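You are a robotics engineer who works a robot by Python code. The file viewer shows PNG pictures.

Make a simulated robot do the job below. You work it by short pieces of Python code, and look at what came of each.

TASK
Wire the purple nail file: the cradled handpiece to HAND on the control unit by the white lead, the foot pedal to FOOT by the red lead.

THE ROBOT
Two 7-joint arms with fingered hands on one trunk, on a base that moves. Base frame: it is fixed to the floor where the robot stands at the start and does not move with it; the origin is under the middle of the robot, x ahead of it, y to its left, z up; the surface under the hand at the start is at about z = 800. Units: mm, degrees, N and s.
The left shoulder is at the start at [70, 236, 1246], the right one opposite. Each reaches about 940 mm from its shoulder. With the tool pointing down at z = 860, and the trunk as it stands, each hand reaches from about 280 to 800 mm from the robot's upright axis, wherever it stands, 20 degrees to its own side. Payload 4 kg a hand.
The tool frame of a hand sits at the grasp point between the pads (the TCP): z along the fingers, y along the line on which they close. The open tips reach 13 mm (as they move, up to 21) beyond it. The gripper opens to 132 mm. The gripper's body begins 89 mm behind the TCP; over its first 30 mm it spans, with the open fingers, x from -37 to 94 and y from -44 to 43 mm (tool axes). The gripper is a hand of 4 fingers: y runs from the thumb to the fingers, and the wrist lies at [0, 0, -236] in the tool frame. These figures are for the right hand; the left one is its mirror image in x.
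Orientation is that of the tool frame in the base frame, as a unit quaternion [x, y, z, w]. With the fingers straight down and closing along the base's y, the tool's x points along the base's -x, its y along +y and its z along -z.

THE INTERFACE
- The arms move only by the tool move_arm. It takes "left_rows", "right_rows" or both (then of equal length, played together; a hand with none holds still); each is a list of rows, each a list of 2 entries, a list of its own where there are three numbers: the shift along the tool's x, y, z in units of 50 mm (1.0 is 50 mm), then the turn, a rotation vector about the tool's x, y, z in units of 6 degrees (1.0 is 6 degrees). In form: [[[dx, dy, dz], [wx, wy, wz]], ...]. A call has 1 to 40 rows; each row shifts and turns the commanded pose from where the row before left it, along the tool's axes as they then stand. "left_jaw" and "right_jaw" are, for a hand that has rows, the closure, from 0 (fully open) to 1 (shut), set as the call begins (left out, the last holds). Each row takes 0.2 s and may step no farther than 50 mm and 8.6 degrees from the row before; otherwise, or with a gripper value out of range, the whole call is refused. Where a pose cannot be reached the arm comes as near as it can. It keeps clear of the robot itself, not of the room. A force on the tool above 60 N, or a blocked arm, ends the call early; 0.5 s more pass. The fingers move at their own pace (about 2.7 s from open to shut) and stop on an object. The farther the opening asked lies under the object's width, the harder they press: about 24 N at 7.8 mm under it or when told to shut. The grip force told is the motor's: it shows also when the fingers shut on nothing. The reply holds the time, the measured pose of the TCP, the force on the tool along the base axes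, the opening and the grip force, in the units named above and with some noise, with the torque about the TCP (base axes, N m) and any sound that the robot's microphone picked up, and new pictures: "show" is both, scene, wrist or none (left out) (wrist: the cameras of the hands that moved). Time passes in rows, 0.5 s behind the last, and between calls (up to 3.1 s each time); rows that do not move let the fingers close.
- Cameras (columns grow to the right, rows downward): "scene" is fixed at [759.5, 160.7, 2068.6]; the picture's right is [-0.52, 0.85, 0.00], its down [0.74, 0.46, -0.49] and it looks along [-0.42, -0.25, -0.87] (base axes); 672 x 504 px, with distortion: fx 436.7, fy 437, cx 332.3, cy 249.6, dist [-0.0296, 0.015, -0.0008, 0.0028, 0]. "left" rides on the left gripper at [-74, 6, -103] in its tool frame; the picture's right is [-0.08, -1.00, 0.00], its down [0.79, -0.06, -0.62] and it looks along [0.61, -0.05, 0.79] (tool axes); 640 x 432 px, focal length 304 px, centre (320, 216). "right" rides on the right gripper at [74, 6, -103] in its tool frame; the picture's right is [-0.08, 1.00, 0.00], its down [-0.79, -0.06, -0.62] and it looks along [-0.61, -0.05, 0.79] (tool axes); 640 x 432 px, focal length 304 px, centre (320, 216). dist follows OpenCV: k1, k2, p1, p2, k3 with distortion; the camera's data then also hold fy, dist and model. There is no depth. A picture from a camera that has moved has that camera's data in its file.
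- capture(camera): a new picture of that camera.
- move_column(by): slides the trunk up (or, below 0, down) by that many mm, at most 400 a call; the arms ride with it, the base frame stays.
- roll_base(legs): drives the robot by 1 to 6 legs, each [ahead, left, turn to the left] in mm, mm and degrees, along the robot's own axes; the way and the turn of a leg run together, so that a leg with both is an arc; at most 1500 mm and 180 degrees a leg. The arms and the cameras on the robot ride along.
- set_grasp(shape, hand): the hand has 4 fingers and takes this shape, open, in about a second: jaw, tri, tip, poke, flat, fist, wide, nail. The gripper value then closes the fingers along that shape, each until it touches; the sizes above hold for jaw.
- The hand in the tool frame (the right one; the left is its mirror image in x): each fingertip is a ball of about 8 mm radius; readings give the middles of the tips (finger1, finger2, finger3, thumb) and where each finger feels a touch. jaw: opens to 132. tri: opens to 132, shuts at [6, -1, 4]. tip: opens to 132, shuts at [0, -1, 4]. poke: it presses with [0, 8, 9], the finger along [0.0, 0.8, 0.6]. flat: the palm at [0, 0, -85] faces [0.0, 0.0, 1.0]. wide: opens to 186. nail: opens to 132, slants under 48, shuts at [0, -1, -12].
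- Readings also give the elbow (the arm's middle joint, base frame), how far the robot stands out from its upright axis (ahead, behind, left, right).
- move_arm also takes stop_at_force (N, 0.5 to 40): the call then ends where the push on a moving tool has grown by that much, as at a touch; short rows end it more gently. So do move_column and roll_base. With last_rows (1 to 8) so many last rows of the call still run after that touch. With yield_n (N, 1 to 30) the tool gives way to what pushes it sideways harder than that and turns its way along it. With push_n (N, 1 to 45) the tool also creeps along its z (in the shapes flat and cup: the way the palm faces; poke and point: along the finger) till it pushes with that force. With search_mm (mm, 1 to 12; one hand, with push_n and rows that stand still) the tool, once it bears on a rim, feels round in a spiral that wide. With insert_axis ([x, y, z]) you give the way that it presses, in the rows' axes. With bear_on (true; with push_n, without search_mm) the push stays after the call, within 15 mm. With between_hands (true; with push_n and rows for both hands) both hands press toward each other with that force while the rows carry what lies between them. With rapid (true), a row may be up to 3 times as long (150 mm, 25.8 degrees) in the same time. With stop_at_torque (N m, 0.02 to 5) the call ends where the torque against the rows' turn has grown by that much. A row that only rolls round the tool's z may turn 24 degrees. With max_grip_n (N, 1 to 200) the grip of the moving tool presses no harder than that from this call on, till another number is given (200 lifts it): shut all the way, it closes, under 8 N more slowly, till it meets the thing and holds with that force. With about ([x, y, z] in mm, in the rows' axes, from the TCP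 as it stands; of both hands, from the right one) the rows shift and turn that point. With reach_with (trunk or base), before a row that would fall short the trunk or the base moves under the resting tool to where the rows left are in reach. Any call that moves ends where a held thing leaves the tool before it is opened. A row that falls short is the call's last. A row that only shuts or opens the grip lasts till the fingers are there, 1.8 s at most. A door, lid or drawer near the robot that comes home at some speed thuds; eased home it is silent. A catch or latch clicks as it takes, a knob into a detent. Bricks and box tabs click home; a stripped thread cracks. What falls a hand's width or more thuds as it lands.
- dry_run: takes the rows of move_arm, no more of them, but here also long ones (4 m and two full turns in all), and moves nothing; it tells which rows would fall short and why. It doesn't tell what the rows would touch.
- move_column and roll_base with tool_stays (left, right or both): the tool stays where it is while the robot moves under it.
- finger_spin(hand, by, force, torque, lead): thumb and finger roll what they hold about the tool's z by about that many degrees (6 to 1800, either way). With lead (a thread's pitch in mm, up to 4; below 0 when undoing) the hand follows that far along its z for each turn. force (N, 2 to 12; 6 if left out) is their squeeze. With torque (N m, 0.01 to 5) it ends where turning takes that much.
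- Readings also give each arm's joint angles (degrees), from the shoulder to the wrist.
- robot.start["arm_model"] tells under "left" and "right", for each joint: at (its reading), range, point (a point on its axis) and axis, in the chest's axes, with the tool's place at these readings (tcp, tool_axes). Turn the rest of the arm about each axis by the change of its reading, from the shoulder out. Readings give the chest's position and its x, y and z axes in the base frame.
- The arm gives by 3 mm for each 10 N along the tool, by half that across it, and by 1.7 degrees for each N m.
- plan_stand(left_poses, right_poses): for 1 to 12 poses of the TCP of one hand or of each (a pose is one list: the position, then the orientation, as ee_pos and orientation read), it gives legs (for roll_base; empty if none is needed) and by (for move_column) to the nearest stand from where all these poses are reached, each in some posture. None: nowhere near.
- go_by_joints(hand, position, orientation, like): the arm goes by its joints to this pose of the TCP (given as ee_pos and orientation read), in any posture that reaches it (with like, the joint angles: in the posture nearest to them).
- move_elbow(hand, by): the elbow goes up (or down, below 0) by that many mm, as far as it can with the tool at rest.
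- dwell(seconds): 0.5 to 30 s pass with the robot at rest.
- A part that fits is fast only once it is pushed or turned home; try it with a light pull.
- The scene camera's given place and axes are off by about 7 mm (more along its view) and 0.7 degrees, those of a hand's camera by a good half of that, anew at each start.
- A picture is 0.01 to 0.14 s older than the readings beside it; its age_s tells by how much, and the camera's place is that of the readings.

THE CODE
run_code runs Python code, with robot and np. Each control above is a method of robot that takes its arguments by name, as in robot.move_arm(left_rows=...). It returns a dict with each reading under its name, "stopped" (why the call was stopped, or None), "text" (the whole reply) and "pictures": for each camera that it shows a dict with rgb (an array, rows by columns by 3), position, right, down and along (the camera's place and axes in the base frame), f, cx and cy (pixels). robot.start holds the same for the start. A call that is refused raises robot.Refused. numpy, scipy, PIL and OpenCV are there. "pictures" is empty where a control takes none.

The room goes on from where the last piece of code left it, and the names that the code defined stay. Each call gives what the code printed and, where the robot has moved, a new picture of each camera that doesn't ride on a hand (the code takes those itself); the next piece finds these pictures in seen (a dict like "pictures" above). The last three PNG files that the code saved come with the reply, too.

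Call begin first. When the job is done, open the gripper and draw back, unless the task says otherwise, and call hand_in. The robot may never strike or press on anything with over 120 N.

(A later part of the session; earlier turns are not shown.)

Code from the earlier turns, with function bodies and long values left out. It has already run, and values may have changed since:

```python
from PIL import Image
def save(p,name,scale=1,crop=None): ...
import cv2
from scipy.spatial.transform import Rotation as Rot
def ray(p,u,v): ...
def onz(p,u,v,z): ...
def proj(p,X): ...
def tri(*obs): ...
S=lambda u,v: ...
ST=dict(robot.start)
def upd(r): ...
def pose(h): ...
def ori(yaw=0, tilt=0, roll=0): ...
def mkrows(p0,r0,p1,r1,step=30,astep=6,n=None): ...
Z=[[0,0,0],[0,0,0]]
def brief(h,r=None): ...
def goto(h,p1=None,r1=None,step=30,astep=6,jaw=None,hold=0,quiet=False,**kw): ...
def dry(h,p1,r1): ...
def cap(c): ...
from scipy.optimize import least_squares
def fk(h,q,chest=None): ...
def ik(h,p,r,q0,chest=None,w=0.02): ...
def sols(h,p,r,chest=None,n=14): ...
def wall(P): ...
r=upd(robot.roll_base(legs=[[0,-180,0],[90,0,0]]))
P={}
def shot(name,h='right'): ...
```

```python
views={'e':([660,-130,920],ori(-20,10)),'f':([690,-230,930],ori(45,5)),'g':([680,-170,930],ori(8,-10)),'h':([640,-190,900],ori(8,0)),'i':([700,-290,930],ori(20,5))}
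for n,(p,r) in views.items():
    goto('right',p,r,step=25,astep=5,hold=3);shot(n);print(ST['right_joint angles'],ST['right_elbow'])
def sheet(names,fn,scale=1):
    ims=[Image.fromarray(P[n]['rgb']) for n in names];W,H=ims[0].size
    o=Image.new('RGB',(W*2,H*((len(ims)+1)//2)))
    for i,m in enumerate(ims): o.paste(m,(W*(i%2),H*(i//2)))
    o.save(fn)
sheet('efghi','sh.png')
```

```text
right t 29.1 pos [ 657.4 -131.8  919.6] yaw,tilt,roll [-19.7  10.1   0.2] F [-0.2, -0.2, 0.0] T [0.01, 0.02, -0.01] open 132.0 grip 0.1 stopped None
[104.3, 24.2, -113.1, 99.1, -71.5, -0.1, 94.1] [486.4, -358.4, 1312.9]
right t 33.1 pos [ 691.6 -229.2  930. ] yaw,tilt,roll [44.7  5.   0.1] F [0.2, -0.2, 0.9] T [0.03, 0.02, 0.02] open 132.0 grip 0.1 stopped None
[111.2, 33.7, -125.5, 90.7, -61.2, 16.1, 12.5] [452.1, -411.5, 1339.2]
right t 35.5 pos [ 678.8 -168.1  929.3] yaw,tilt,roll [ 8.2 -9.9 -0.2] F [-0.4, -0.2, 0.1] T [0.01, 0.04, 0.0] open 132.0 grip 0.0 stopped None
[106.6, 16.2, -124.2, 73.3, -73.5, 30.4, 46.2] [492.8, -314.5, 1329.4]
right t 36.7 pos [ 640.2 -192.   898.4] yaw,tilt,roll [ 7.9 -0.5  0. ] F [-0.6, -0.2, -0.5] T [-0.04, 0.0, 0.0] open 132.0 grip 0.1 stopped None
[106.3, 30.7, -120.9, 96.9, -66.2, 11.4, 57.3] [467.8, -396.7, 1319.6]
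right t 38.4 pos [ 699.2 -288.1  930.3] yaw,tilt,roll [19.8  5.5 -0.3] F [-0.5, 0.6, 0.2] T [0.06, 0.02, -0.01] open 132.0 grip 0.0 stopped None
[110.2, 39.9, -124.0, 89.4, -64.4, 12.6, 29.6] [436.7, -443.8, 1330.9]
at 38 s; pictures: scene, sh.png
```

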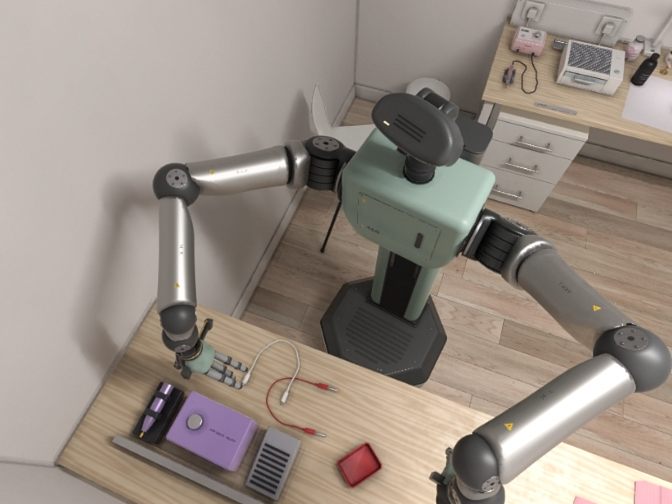

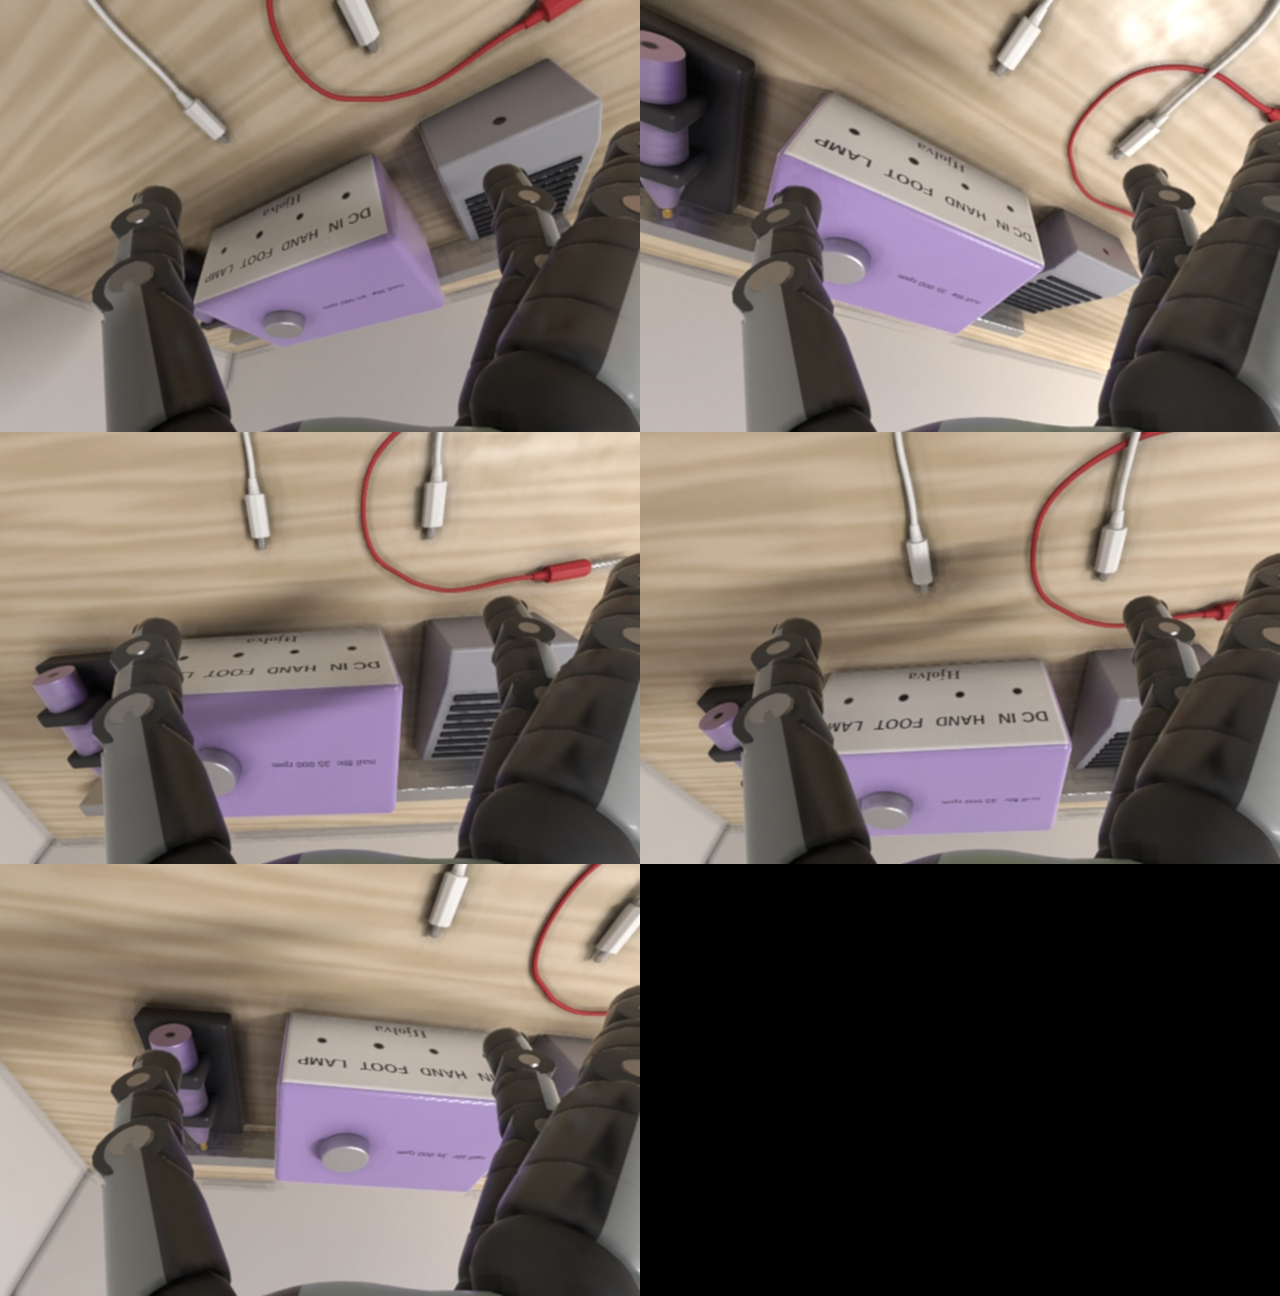

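```python
def blob(p,u,v,w=8):
    g=np.asarray(p['rgb']).astype(float).mean(2)
    for it in range(3):
        u0,v0=int(round(u)),int(round(v))
        x0,y0=max(0,u0-w),max(0,v0-w)
        a=g[y0:v0+w+1,x0:u0+w+1];yy,xx=np.mgrid[y0:y0+a.shape[0],x0:x0+a.shape[1]]
        m=((xx-u)**2+(yy-v)**2)<=w*w
        bg=np.percentile(a[m],65);mn=a[m].min()
        wt=np.clip((bg-a)/(bg-mn)-0.35,0,None)*m
        u,v=(wt*xx).sum()/wt.sum(),(wt*yy).sum()/wt.sum()
    return u,v
O={'a':dict(HP=(218,188),LAMP=(306.5,176),FOOT=(342,173),HAND=(379,171),DC=(415.5,168),PED=(512,158)),
'b':dict(HP=(95,211.5),LAMP=(223.5,197),FOOT=(279,193),HAND=(335.5,189.5),DC=(393,186),PED=(549.5,171.5)),
'c':dict(HP=(292,190.5),LAMP=(449,173),HAND=(579,164)),
'd':dict(LAMP=(37,206),FOOT=(88,203),DC=(193.5,195.5),PED=(333,183)),
'e':dict(LAMP=(224,250),FOOT=(259,234),HAND=(300,216),DC=(346,195),PED=(499,120)),
'f':dict(HP=(10,45),LAMP=(214,131),FOOT=(274,160),HAND=(325,186),DC=(370,208),PED=(466,251)),
'g':dict(HP=(55,243),FOOT=(238,223),HAND=(294,220),DC=(351,216)),
'h':dict(HP=(78,283),LAMP=(209,269),FOOT=(263,265),HAND=(320,262),DC=(377,259)),
'i':dict(HP=(170,170),LAMP=(322,176),FOOT=(379,182),HAND=(433,187))}
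OB=[]
for n,d in O.items():
    for k,uv in d.items():
        b=blob(P[n],*uv,w=(5 if n=='a' else 10 if (n,k)==('f','HP') else 7))
        if np.hypot(b[0]-uv[0],b[1]-uv[1])>2: print('shift',n,k,uv,b)
        OB.append((n,k,b))
def camfix(p,c,dp=None):
    M=np.array([p['right'],p['down'],p['along']],float).T
    U,_,Vt=np.linalg.svd(M);M=U@Vt
    pos=np.array(p['position'])+M@c[:3];M2=M@Rot.from_rotvec(np.radians(c[3:6])).as_matrix()
    if dp is not None:
        pos=pos+dp[:3];M2=Rot.from_rotvec(np.radians(dp[3:])).as_matrix()@M2
    q=dict(p);q.update(position=pos,right=M2[:,0],down=M2[:,1],along=M2[:,2]);return q
def bundle(OB,sp=0.3,sa=0.07):
    keys=sorted({k for _,k,_ in OB});vs=sorted({n for n,_,_ in OB})
    X0=np.array([tri(*[(P[n],*b) for n,k2,b in OB if k2==k])[0] for k in keys])
    def f(x):
        c=x[:6];X=x[6:6+3*len(keys)].reshape(-1,3);D=x[6+3*len(keys):].reshape(-1,6)
        C={n:camfix(P[n],c,D[i]) for i,n in enumerate(vs)}
        return np.r_[np.concatenate([(proj(C[n],X[keys.index(k)])-b)/0.3 for n,k,b in OB]),c[:3]/3,c[3:]/0.4,(D[:,:3]/sp).ravel(),(D[:,3:]/sa).ravel()]
    o=least_squares(f,np.r_[np.zeros(6),X0.ravel(),np.zeros(6*len(vs))])
    sd=np.sqrt(np.diag(np.linalg.inv(o.jac.T@o.jac)))
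    print('cam',np.round(o.x[:6],2).tolist(),np.round(sd[:6],2).tolist(),'rms px',0.3*np.sqrt(np.mean(o.fun[:2*len(OB)]**2)))
    X={k:o.x[6+3*i:9+3*i] for i,k in enumerate(keys)}
    for i,k in enumerate(keys): print(k,X[k],sd[6+3*i:9+3*i])
    print(np.round(o.x[6+3*len(keys):].reshape(-1,6),2).tolist())
    return o.x[:6],X
CR,SK=bundle(OB)
d=SK['DC']-SK['LAMP'];print('panel yaw',np.degrees(np.arctan2(-d[0],d[1])),np.linalg.norm(d)/3)
```

```text
shift g HP (55, 243) (np.float64(50.137169291697916), np.float64(235.07680051746647))
cam [-0.04, -0.31, -1.57, -0.33, -0.83, 0.12] [0.65, 0.8, 0.67, 0.12, 0.09, 0.09] rms px 0.4001148684225398
DC [ 732.4 -146.6  839.8] [0.5 0.5 0.8]
FOOT [ 744.5 -233.9  840.2] [0.5 0.6 0.8]
HAND [ 738.7 -190.2  839.8] [0.5 0.6 0.8]
HP [ 771.8 -387.1  842.2] [0.7 0.6 0.8]
LAMP [ 749.9 -277.5  840.6] [0.5 0.6 0.8]
PED [713.  -36.2 839.4] [0.6 0.6 0.8]
[[0.05, 0.02, -0.46, 0.09, 0.08, -0.13], [-0.05, -0.22, 0.18, -0.05, -0.03, -0.04], [0.11, 0.2, 0.48, 0.01, -0.1, 0.08], [0.07, 0.27, -0.22, 0.0, 0.03, 0.1], [-0.11, 0.22, -0.37, 0.13, 0.08, -0.03], [-0.09, 0.14, 0.35, 0.11, -0.01, -0.09], [0.35, -0.03, -0.02, -0.19, -0.09, 0.49], [-0.23, 0.03, 0.31, 0.04, -0.01, -0.13], [-0.09, -0.64, -0.26, -0.03, 0.06, -0.21]]
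panel yaw 7.6335005953523725 44.01209389225557
at 38 s; pictures: none, as the robot has not moved
```

```python
OB=[o for o in OB if (o[0],o[1])!=('g','HP')]
CR,SK=bundle(OB)
d=SK['DC']-SK['LAMP'];print('panel yaw',np.degrees(np.arctan2(-d[0],d[1])),np.linalg.norm(d)/3)
C=lambda n:camfix(P[n],CR)
def rect(p,c,z,half=40,ppm=8,yaw=0):
    # orthographic top view: up=+x(yaw), left=+y
    n=int(2*half*ppm);jj,ii=np.meshgrid(np.arange(n),np.arange(n))
    a=half-(ii+.5)/ppm;b=half-(jj+.5)/ppm;cs,sn=np.cos(np.radians(yaw)),np.sin(np.radians(yaw))
    X=np.stack([c[0]+a*cs-b*sn,c[1]+a*sn+b*cs,np.full(a.shape,z)],-1)-p['position']
    w=X@p['along'];u=p['cx']+p['f']*(X@p['right'])/w;v=p['cy']+p['f']*(X@p['down'])/w
    im=cv2.remap(np.ascontiguousarray(p['rgb']),u.astype('f4'),v.astype('f4'),cv2.INTER_CUBIC)
    for k in range(-int(half//10)*10,int(half)+1,10):
        t=int((half-k)*ppm);col=(0,0,255) if k==0 else (0,160,160)
        im[min(t,n-1),::4]=col;im[::4,min(t,n-1)]=col
    return im
def grid(ims,fn,cols=3):
    h,w=ims[0].shape[:2];o=np.zeros((h*((len(ims)+cols-1)//cols),w*cols,3),'uint8')
    for i,m in enumerate(ims): o[h*(i//cols):h*(i//cols+1),w*(i%cols):w*(i%cols+1)]=m
    Image.fromarray(o).save(fn)
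grid([rect(C(n),(650,-212),806,30,7) for n in 'aefghi'],'A.png')
grid([rect(C(n),(635,-88),806,30,7) for n in 'aefghd'],'B.png')
```

```text
cam [-2.12, 0.84, -1.17, -0.05, -0.4, 0.24] [0.66, 0.83, 0.67, 0.12, 0.1, 0.1] rms px 0.1328266129915799
DC [ 732.  -146.8  840.2] [0.5 0.5 0.8]
FOOT [ 744.4 -233.8  840. ] [0.5 0.6 0.8]
HAND [ 738.3 -190.3  840. ] [0.5 0.6 0.8]
HP [ 775.3 -388.   839.3] [0.7 0.6 0.9]
LAMP [ 750.7 -277.3  839.8] [0.5 0.6 0.8]
PED [712.  -36.9 840.5] [0.6 0.6 0.9]
[[0.29, -0.16, -0.43, -0.06, -0.01, -0.06], [0.2, -0.14, -0.04, 0.02, -0.01, -0.02], [-0.1, 0.04, 0.3, 0.01, -0.04, 0.04], [-0.07, 0.13, 0.0, -0.01, 0.0, 0.03], [-0.11, 0.17, -0.43, 0.08, 0.09, 0.02], [-0.1, 0.2, 0.43, 0.08, -0.03, 0.05], [0.02, 0.17, 0.13, 0.03, -0.02, 0.02], [-0.05, 0.11, 0.21, 0.0, -0.03, -0.0], [-0.08, -0.52, -0.17, -0.1, 0.04, -0.08]]
panel yaw 8.122733498753252 43.952671148618414
at 38 s; pictures: A.png, B.png
```

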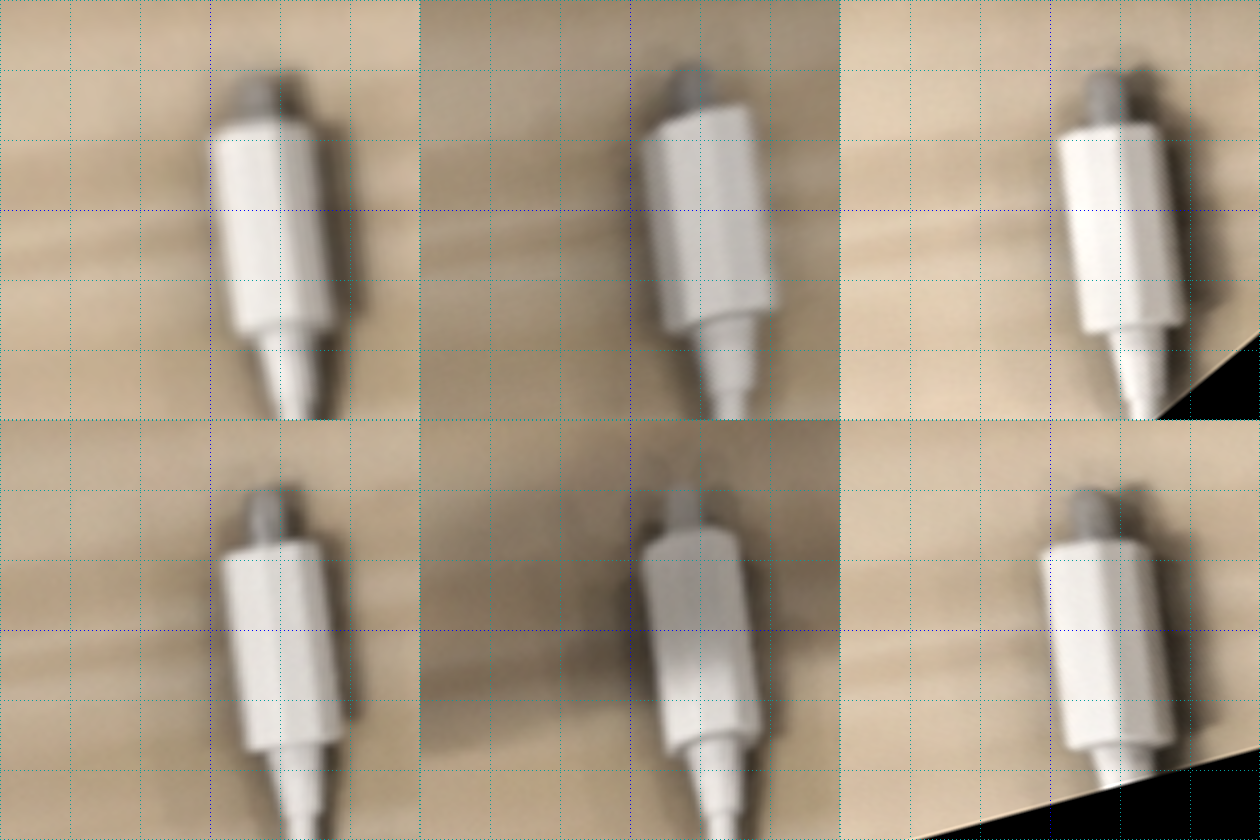

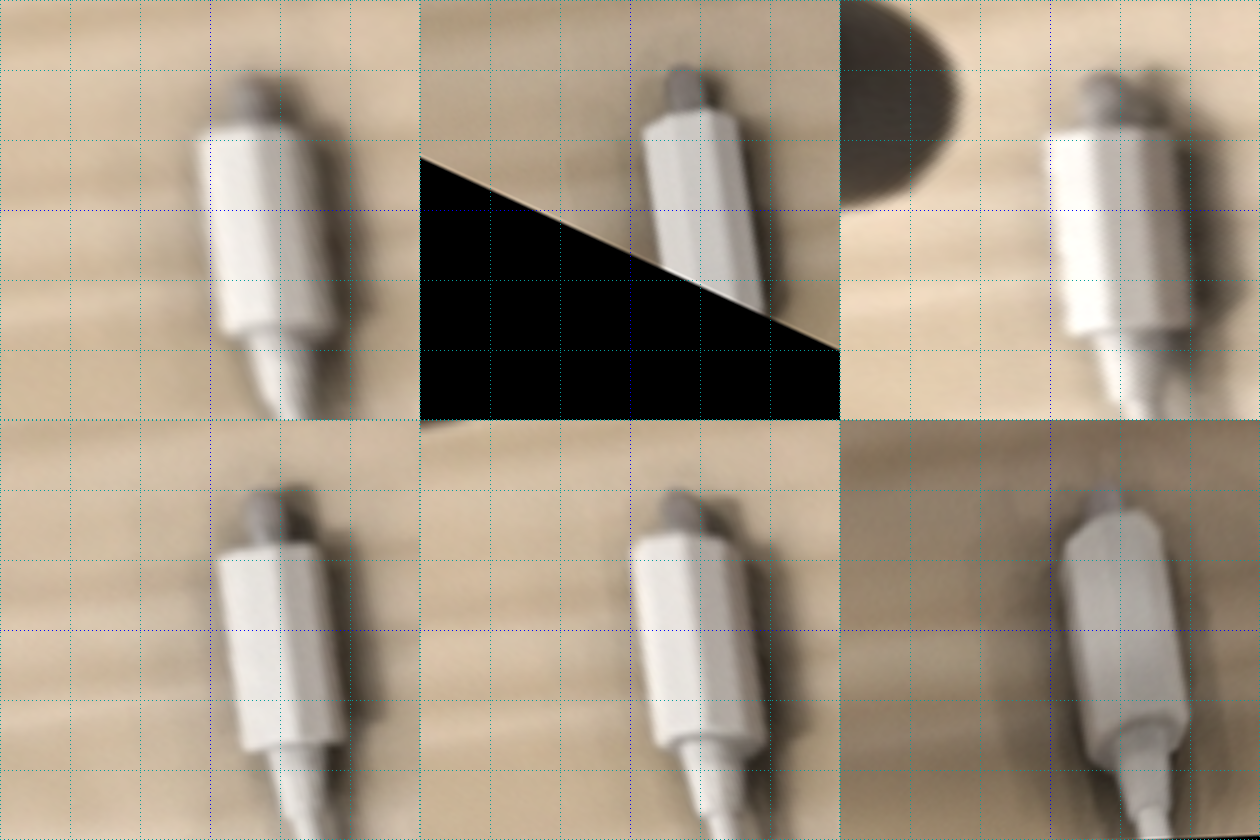

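```python
grid([rect(C('a'),(825,-381),840,70,4,8.1),rect(C('c'),(825,-381),840,70,4,8.1),rect(C('i'),(825,-381),840,70,4,8.1),rect(C('d'),(712,-37),800,70,4,8.1),rect(C('e'),(712,-37),800,70,4,8.1),rect(C('a'),(712,-37),800,70,4,8.1)],'A.png')
goto('right',[647.7,-222,900],ori(7.5,0),step=25,hold=1)
ims=[]
for j in (0.6,0.7,0.8,0.85,0.9,1.0):
    r=upd(robot.move_arm(right_rows=[Z]*4,right_jaw=j));print(j,ST['right_opening'],ST['right_fingertips'],ST['right_gripper_force']);ims.append(cap('right')['rgb'])
grid(ims,'B.png',2)
```

```text
right t 39.9 pos [ 646.4 -220.9  901.4] yaw,tilt,roll [ 7.6 -0.3  0. ] F [-0.9, 0.6, -0.7] T [0.0, -0.02, -0.05] open 132.0 grip 0.0 stopped None
0.6 52.8 [[22.6, 103.5, -12.3], [-0.4, 34.4, -8.4], [-22.8, 102.8, -13.5], [-0.3, -35.9, -8.5]] 0.1
0.7 39.7 [[23.0, 103.5, -12.4], [-0.7, 28.3, -11.0], [-23.7, 103.0, -11.8], [0.0, -30.3, -13.4]] 0.1
0.8 26.5 [[22.9, 101.0, -10.4], [0.2, 21.0, -11.4], [-22.4, 101.4, -9.7], [-0.3, -22.7, -13.0]] 0.0
0.85 20.1 [[22.7, 103.4, -11.5], [0.8, 17.6, -11.5], [-23.4, 96.9, -8.0], [0.1, -19.8, -13.4]] 0.1
0.9 13.1 [[22.1, 102.6, -13.2], [-0.1, 14.1, -10.0], [-22.9, 100.1, -9.1], [0.6, -16.5, -12.8]] 0.1
1.0 0.1 [[22.8, 88.3, -1.1], [0.0, 4.3, -12.2], [-23.4, 88.8, -2.6], [0.0, -7.3, -13.1]] 24.0
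at 51 s; pictures: scene, A.png, B.png
```

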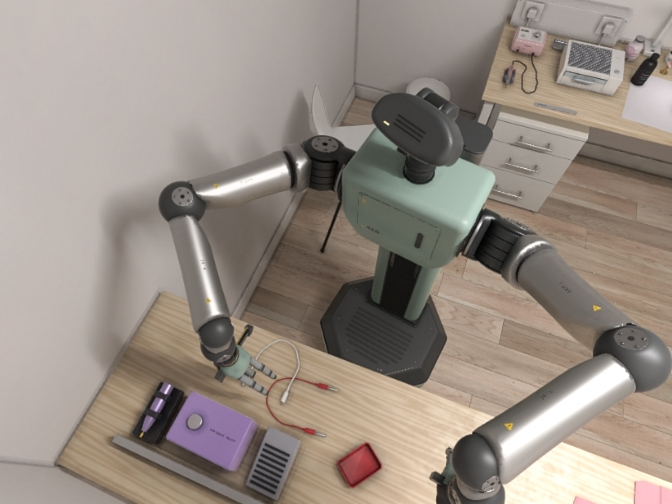

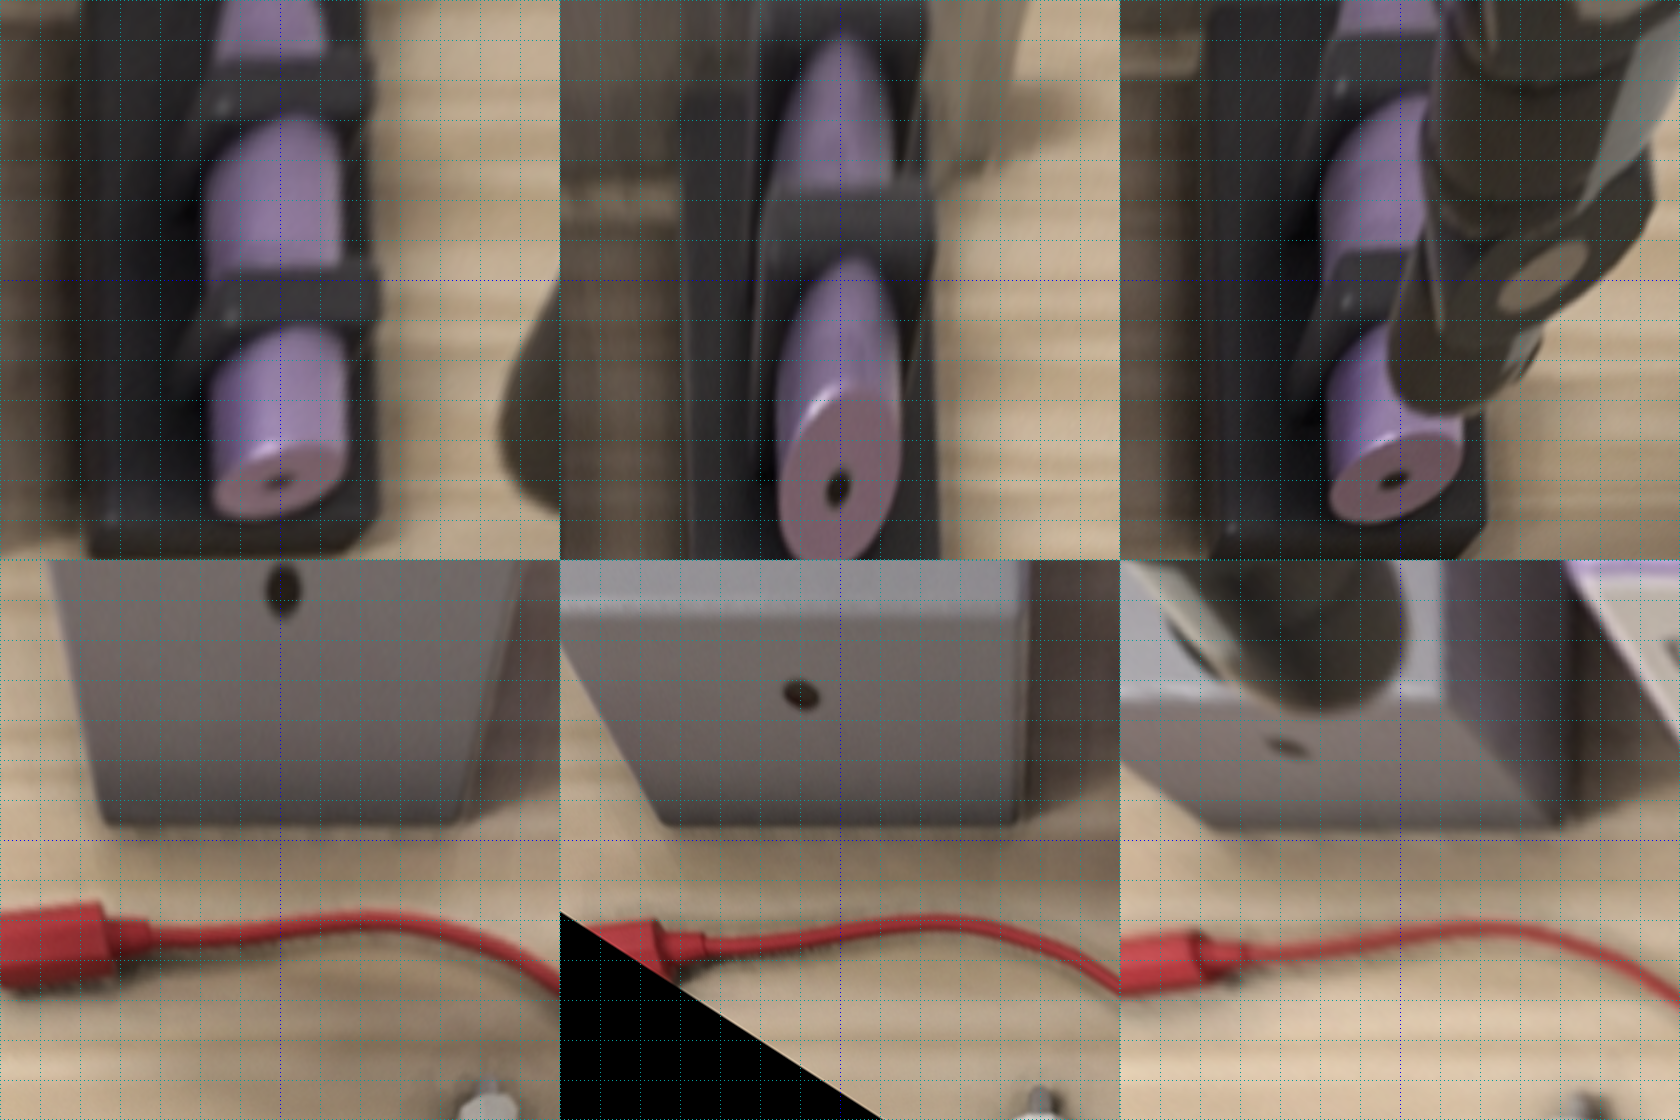

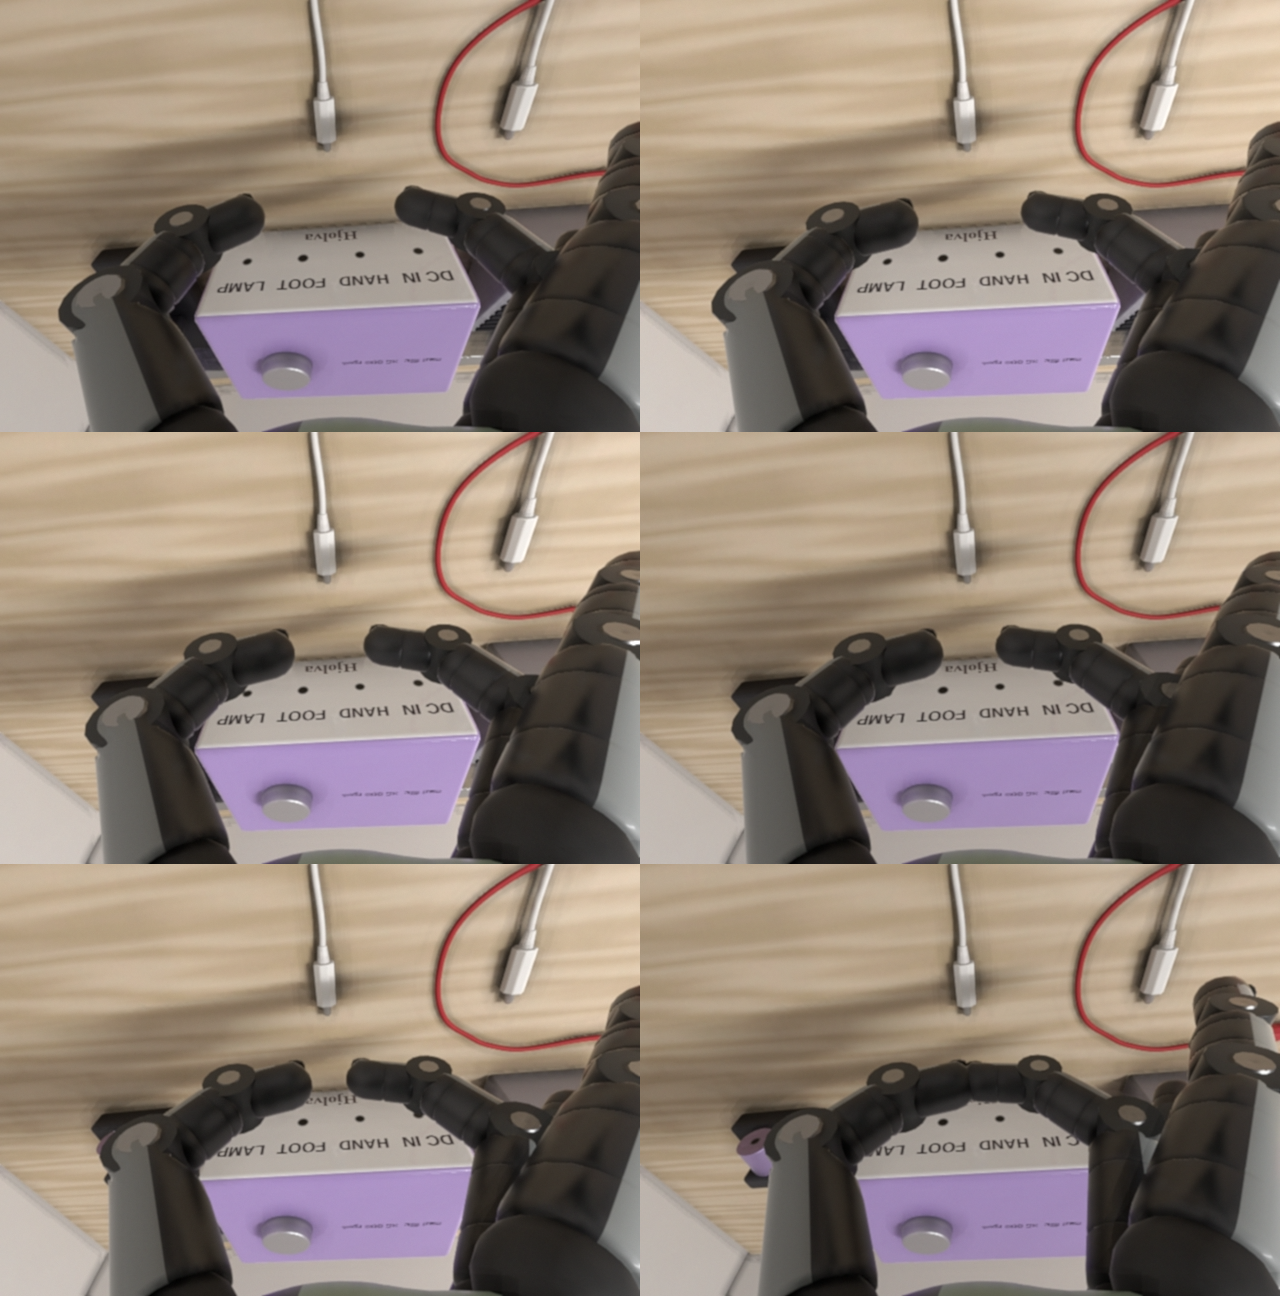

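```python
print('unit top',tri((C('b'),883/2,485/2),(C('d'),440/2,502/2),(C('h'),1069-640,742-432)))
print('pedal top',tri((C('d'),553/2,409/2),(C('e'),440,177)))
PIN=np.array([0,-1,-12.])
def tcp_for(pt,r,off=PIN): return np.array(pt,float)-r.apply(off)
def settle(h,p,r,n=2,tol=0.4):
    for i in range(n):
        p0,r0=pose(h)
        if np.linalg.norm(p0-p)<tol and (r0.inv()*r).magnitude()<0.004: break
        goto(h,p,r,hold=1,quiet=True)
    brief(h)
uA=lambda yaw:np.array([np.cos(np.radians(yaw)),np.sin(np.radians(yaw)),0])
gB=np.array([632.7,-98,806.5])-3.5*uA(7.5)
rB=ori(7.5,0,3)
upd(robot.move_arm(right_rows=[Z]*2,right_jaw=0.8))
p=tcp_for(gB+[0,0,35],rB)
goto('right',p+[0,0,40],rB,step=20);goto('right',p,rB,step=15,hold=2);settle('right',p,rB)
shot('j');print(ST['right_fingertips'],ST['right_opening'])
save(P['j'],'r.png',2);grid([rect(C('j'),gB,806.5,30,9,7.5)],'A.png',1)
```

```text
unit top (array([ 729.2, -120.3,  887.6]), [0.5, 0.8, 1.3])
pedal top (array([738.4, -79.8, 845.9]), [1.8, 1.8])
right t 54.3 pos [ 629.6 -100.8  872. ] yaw,tilt,roll [ 7.6 -0.   3. ] F [0.9, -0.2, -0.2] T [0.02, -0.01, -0.01] open 25.8 grip 0.0 stopped None
right t 55.7 pos [630.1 -95.7 828. ] yaw,tilt,roll [ 7.6 -0.   3.2] F [0.2, 0.1, 0.0] T [-0.02, -0.01, 0.03] open 25.8 grip 0.1 stopped None
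right t 56.7 pos [629.8 -96.  829.5] yaw,tilt,roll [7.7 0.1 3. ] F [0.0, 0.4, 0.2] T [0.03, 0.0, 0.0] open 25.8 grip 0.0 stopped None
[[23.0, 101.2, -10.1], [0.7, 20.6, -10.8], [-23.3, 98.8, -8.9], [-0.3, -23.1, -12.7]] 25.8
at 57 s; pictures: scene, r.png, A.png
```

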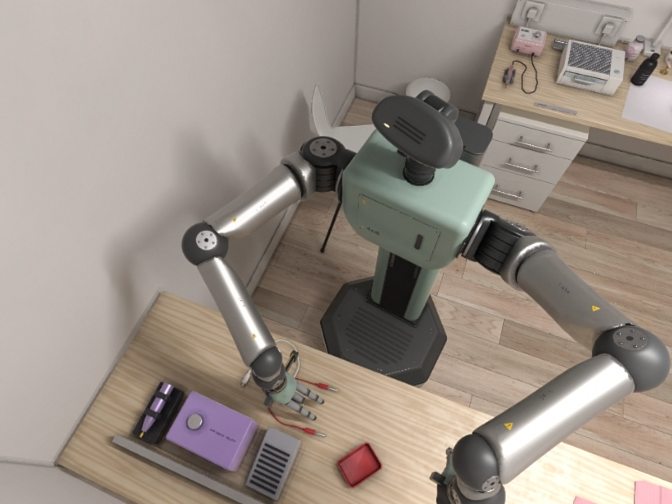

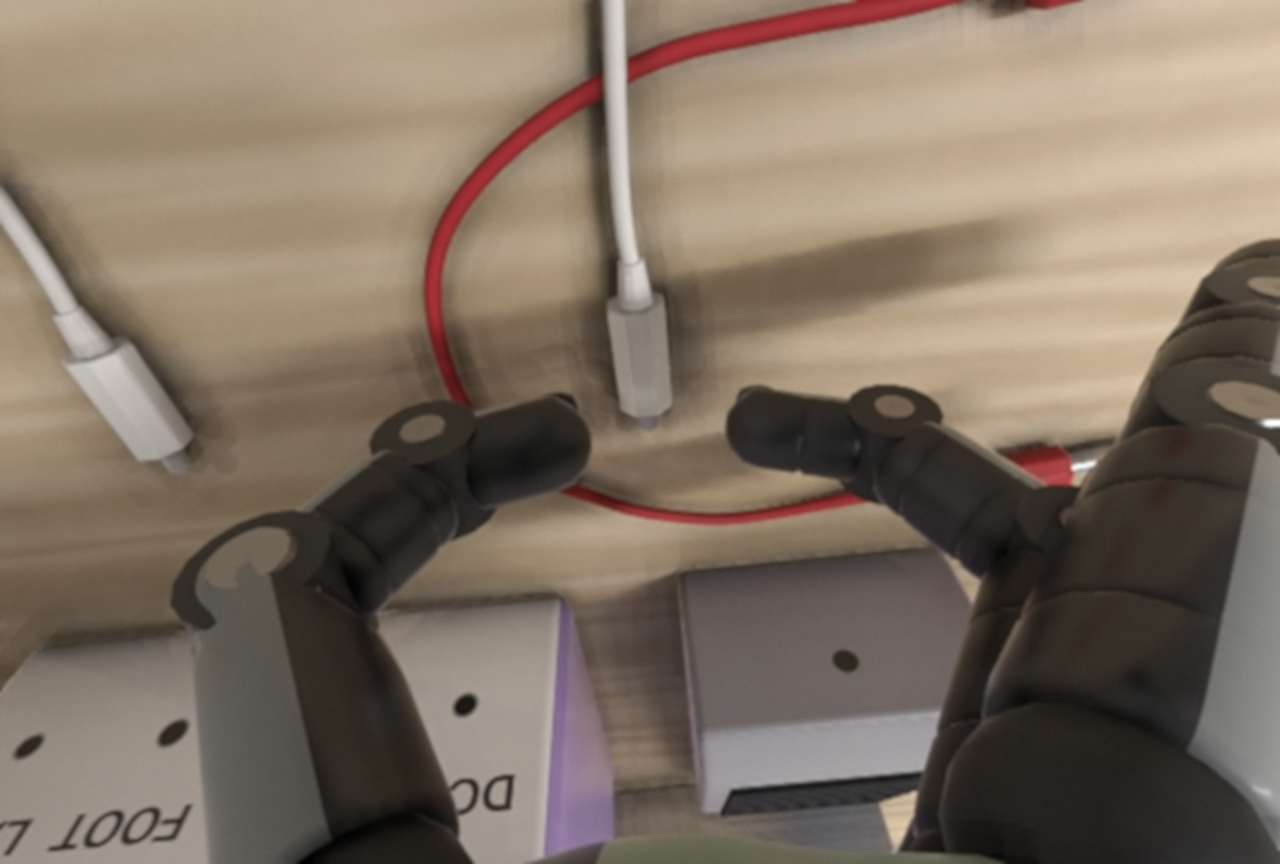

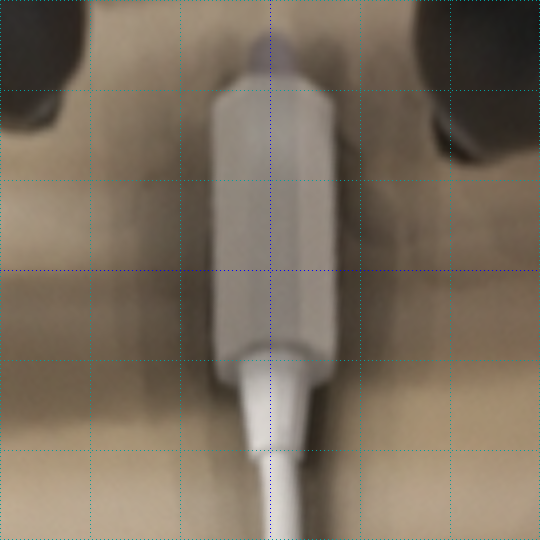

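```python
gB=gB+[0.6,-0.3,0]
p=tcp_for([gB[0],gB[1],815],rB)
goto('right',p,rB,step=6,hold=1,stop_at_force=3)
r=goto('right',p-[0,0,12],rB,step=1.5,stop_at_force=2.5);print(r['text'][-900:])
shot('k');save(P['k'],'r.png',2)
```

```text
right t 58.3 pos [629.9 -95.4 803.8] yaw,tilt,roll [ 7.1 -0.   3. ] F [0.0, -0.7, 0.1] T [0.0, -0.01, 0.0] open 25.8 grip 0.1 stopped None
right t 60.0 pos [629.2 -96.  798.2] yaw,tilt,roll [ 7.  -0.2  2.9] F [-0.7, -0.1, 0.8] T [-0.02, 0.03, 0.01] open 26.2 grip 0.0 stopped stopped in row 6 (right hand): the force on the tool changed by as much as was asked; the commanded pose now lies on the row's line, as far along as the tool got
rientation: [-0.061, 0.998, 0.025, -0.003]
right_wrist_force: [-0.7, -0.1, 0.8]
right_torque: [-0.02, 0.03, 0.01]
right_opening: 26.2
right_gripper_force: 0.0
right_shape: nail
right_fingertips: [[23.0, 101.2, -10.1], [0.7, 20.6, -10.8], [-23.3, 98.8, -8.9], [0.1, -23.6, -12.9]]
right_touch: [-, -, -, [-0.3, -23.6, -3.6]]
right_joint angles: [92.3, 19.5, -118.2, 88.4, -59.9, 4.2, 62.6]
right_elbow: [499.3, -333.5, 1245.2]
right joints allow a turn about the tool's z of: [120.0, -250.0]
trunk travel left (down, up): [-722.0, 218.0]
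robot x, y, heading: [90.1, -8.4, 0.6]
stands out: [647.0, 288.0, 535.0, 405.0]
chest position: [94.1, -9.2, 1244.3]
chest axes: [[1.0, 0.0088, -0.0039], [-0.0088, 1.0, -0.0008], [0.0039, 0.0009, 1.0]]
stopped in row 6 (right hand): the force on the tool changed by as much as was asked; the commanded pose now lies on the row's line, as far along as the tool got
at 60 s; pictures: scene, r.png
```

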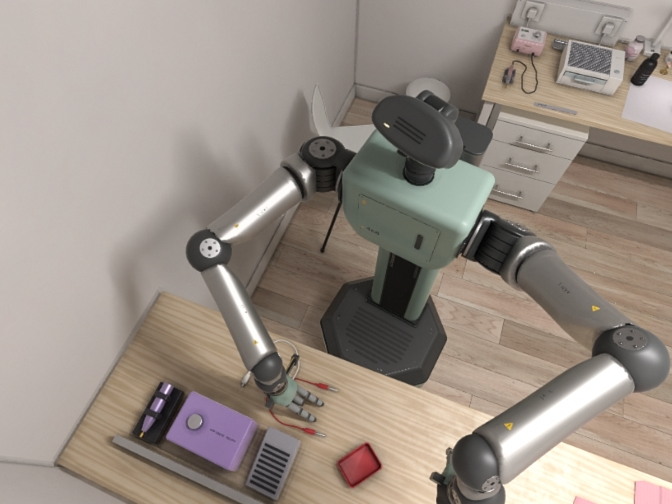

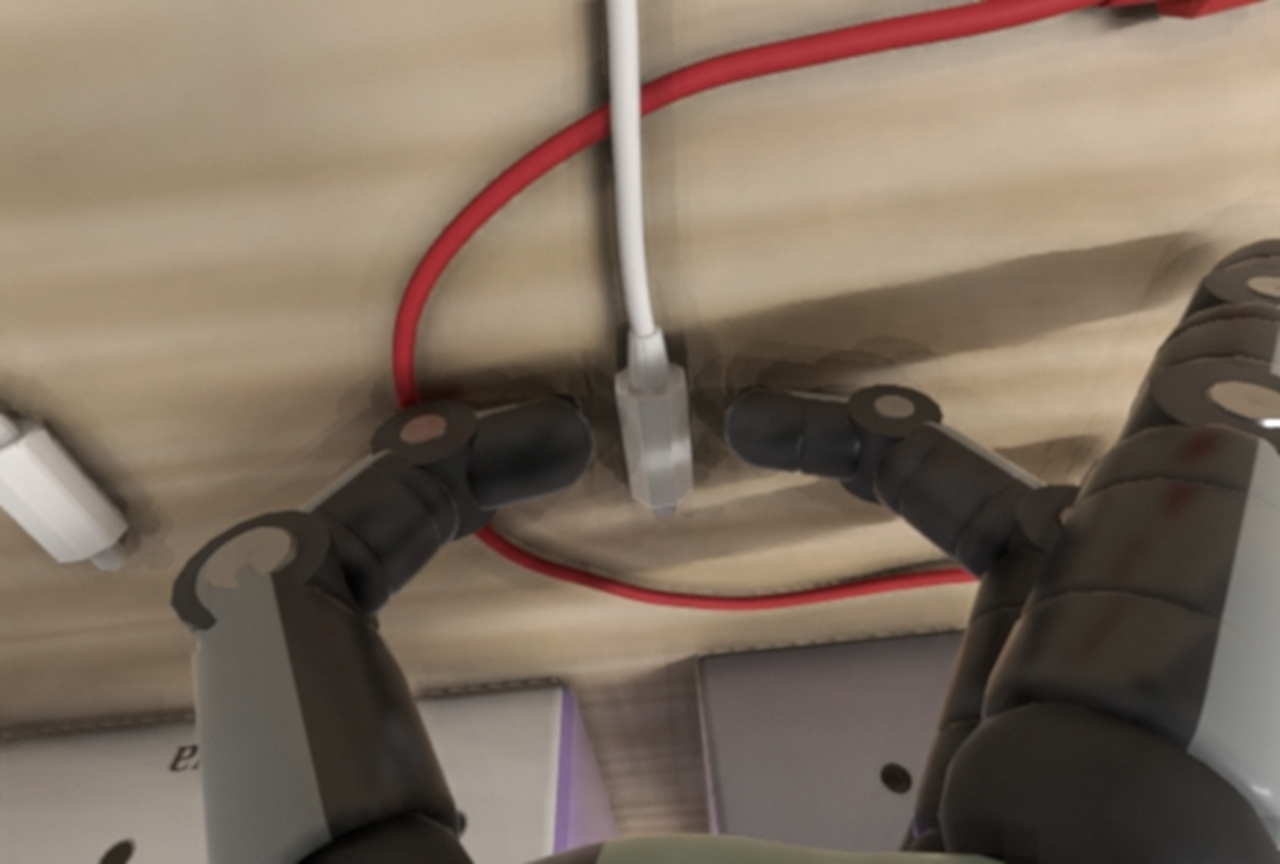

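```python
r=upd(robot.move_arm(right_rows=[Z]*3,push_n=3));brief('right');print(ST.get('right_touch'))
r=upd(robot.move_arm(right_rows=[Z]*8,right_jaw=1.0,push_n=3,max_grip_n=5));brief('right');print(ST['right_fingertips'],ST.get('right_touch'))
shot('k');save(P['k'],'r.png',2)
```

```text
right t 60.8 pos [629.3 -95.8 797.7] yaw,tilt,roll [ 7.  -0.2  2.9] F [-0.5, -0.4, 4.1] T [-0.06, -0.03, -0.01] open 26.6 grip 0.0 stopped None
[None, None, None, [0.1, -23.7, -4.7]]
right t 63.5 pos [629.  -96.2 798.8] yaw,tilt,roll [ 7.  -0.1  3.7] F [-0.1, 0.9, 3.4] T [0.32, 0.06, -0.03] open 8.7 grip 4.7 stopped None
[[22.7, 89.3, -1.4], [0.2, 9.8, -11.3], [-22.7, 91.0, -2.3], [-0.1, -15.9, -13.3]] [[23.1, 87.7, 3.6], [0.8, 4.1, -11.4], [-23.0, 89.5, 4.5], [-0.4, -9.6, -13.4]]
at 64 s; pictures: scene, r.png
```

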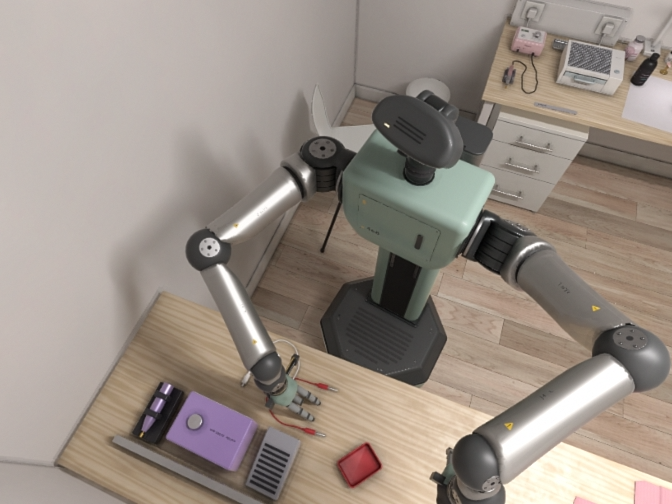

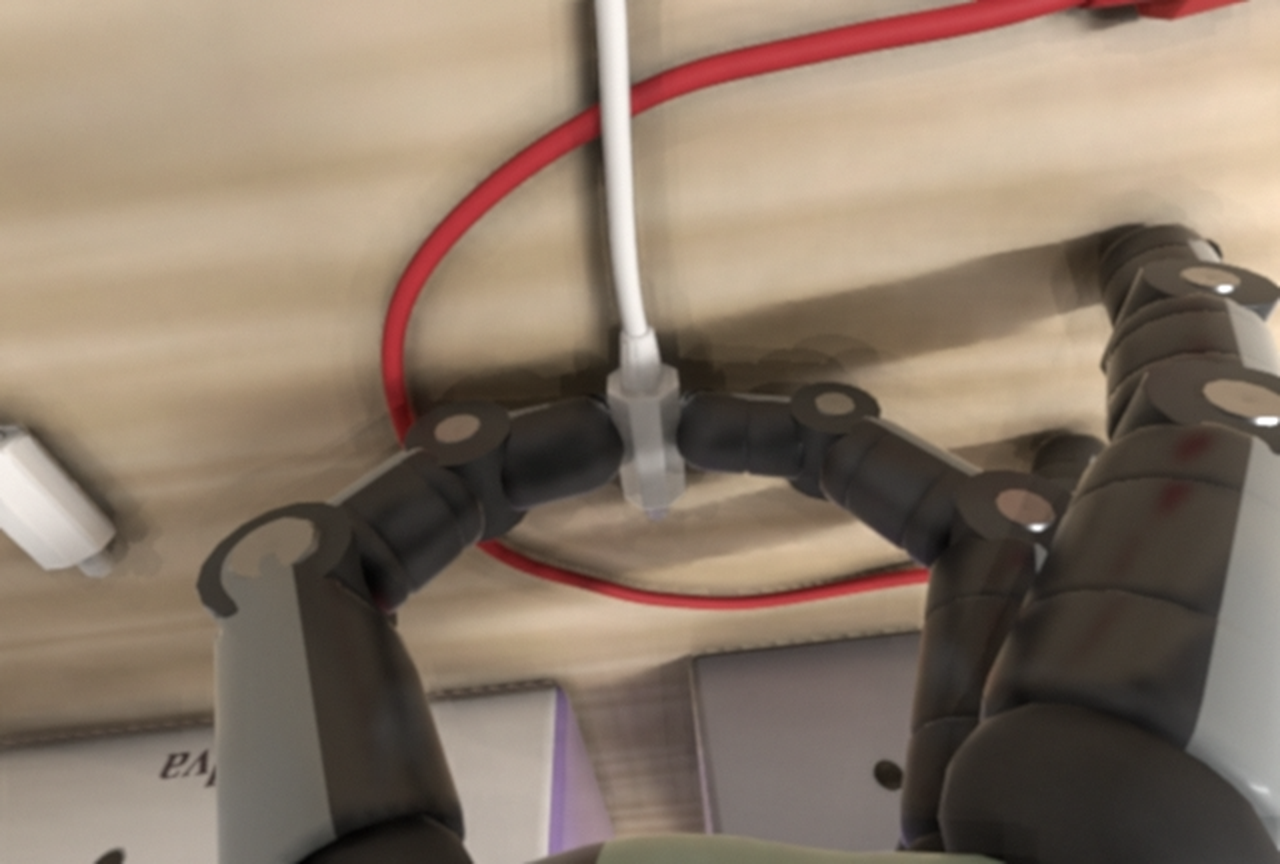

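```python
p,q=pose('right')
r=goto('right',p+[0,0,32],rB,step=6,hold=1);print(ST['right_fingertips'],ST.get('right_touch'))
shot('l');save(P['l'],'r.png',4,(200,100,480,320))
```

```text
right t 65.2 pos [629.9 -97.1 828.6] yaw,tilt,roll [ 7.6 -0.1  2. ] F [0.9, -0.7, 0.2] T [-0.03, -0.02, 0.01] open 8.7 grip 4.7 stopped None
[[23.1, 82.0, 0.9], [0.2, 9.8, -11.3], [-24.2, 88.7, -0.8], [-0.1, -15.9, -13.3]] [None, [0.0, 3.9, -10.8], None, [0.2, -8.2, -12.9]]
at 65 s; pictures: scene, r.png
```

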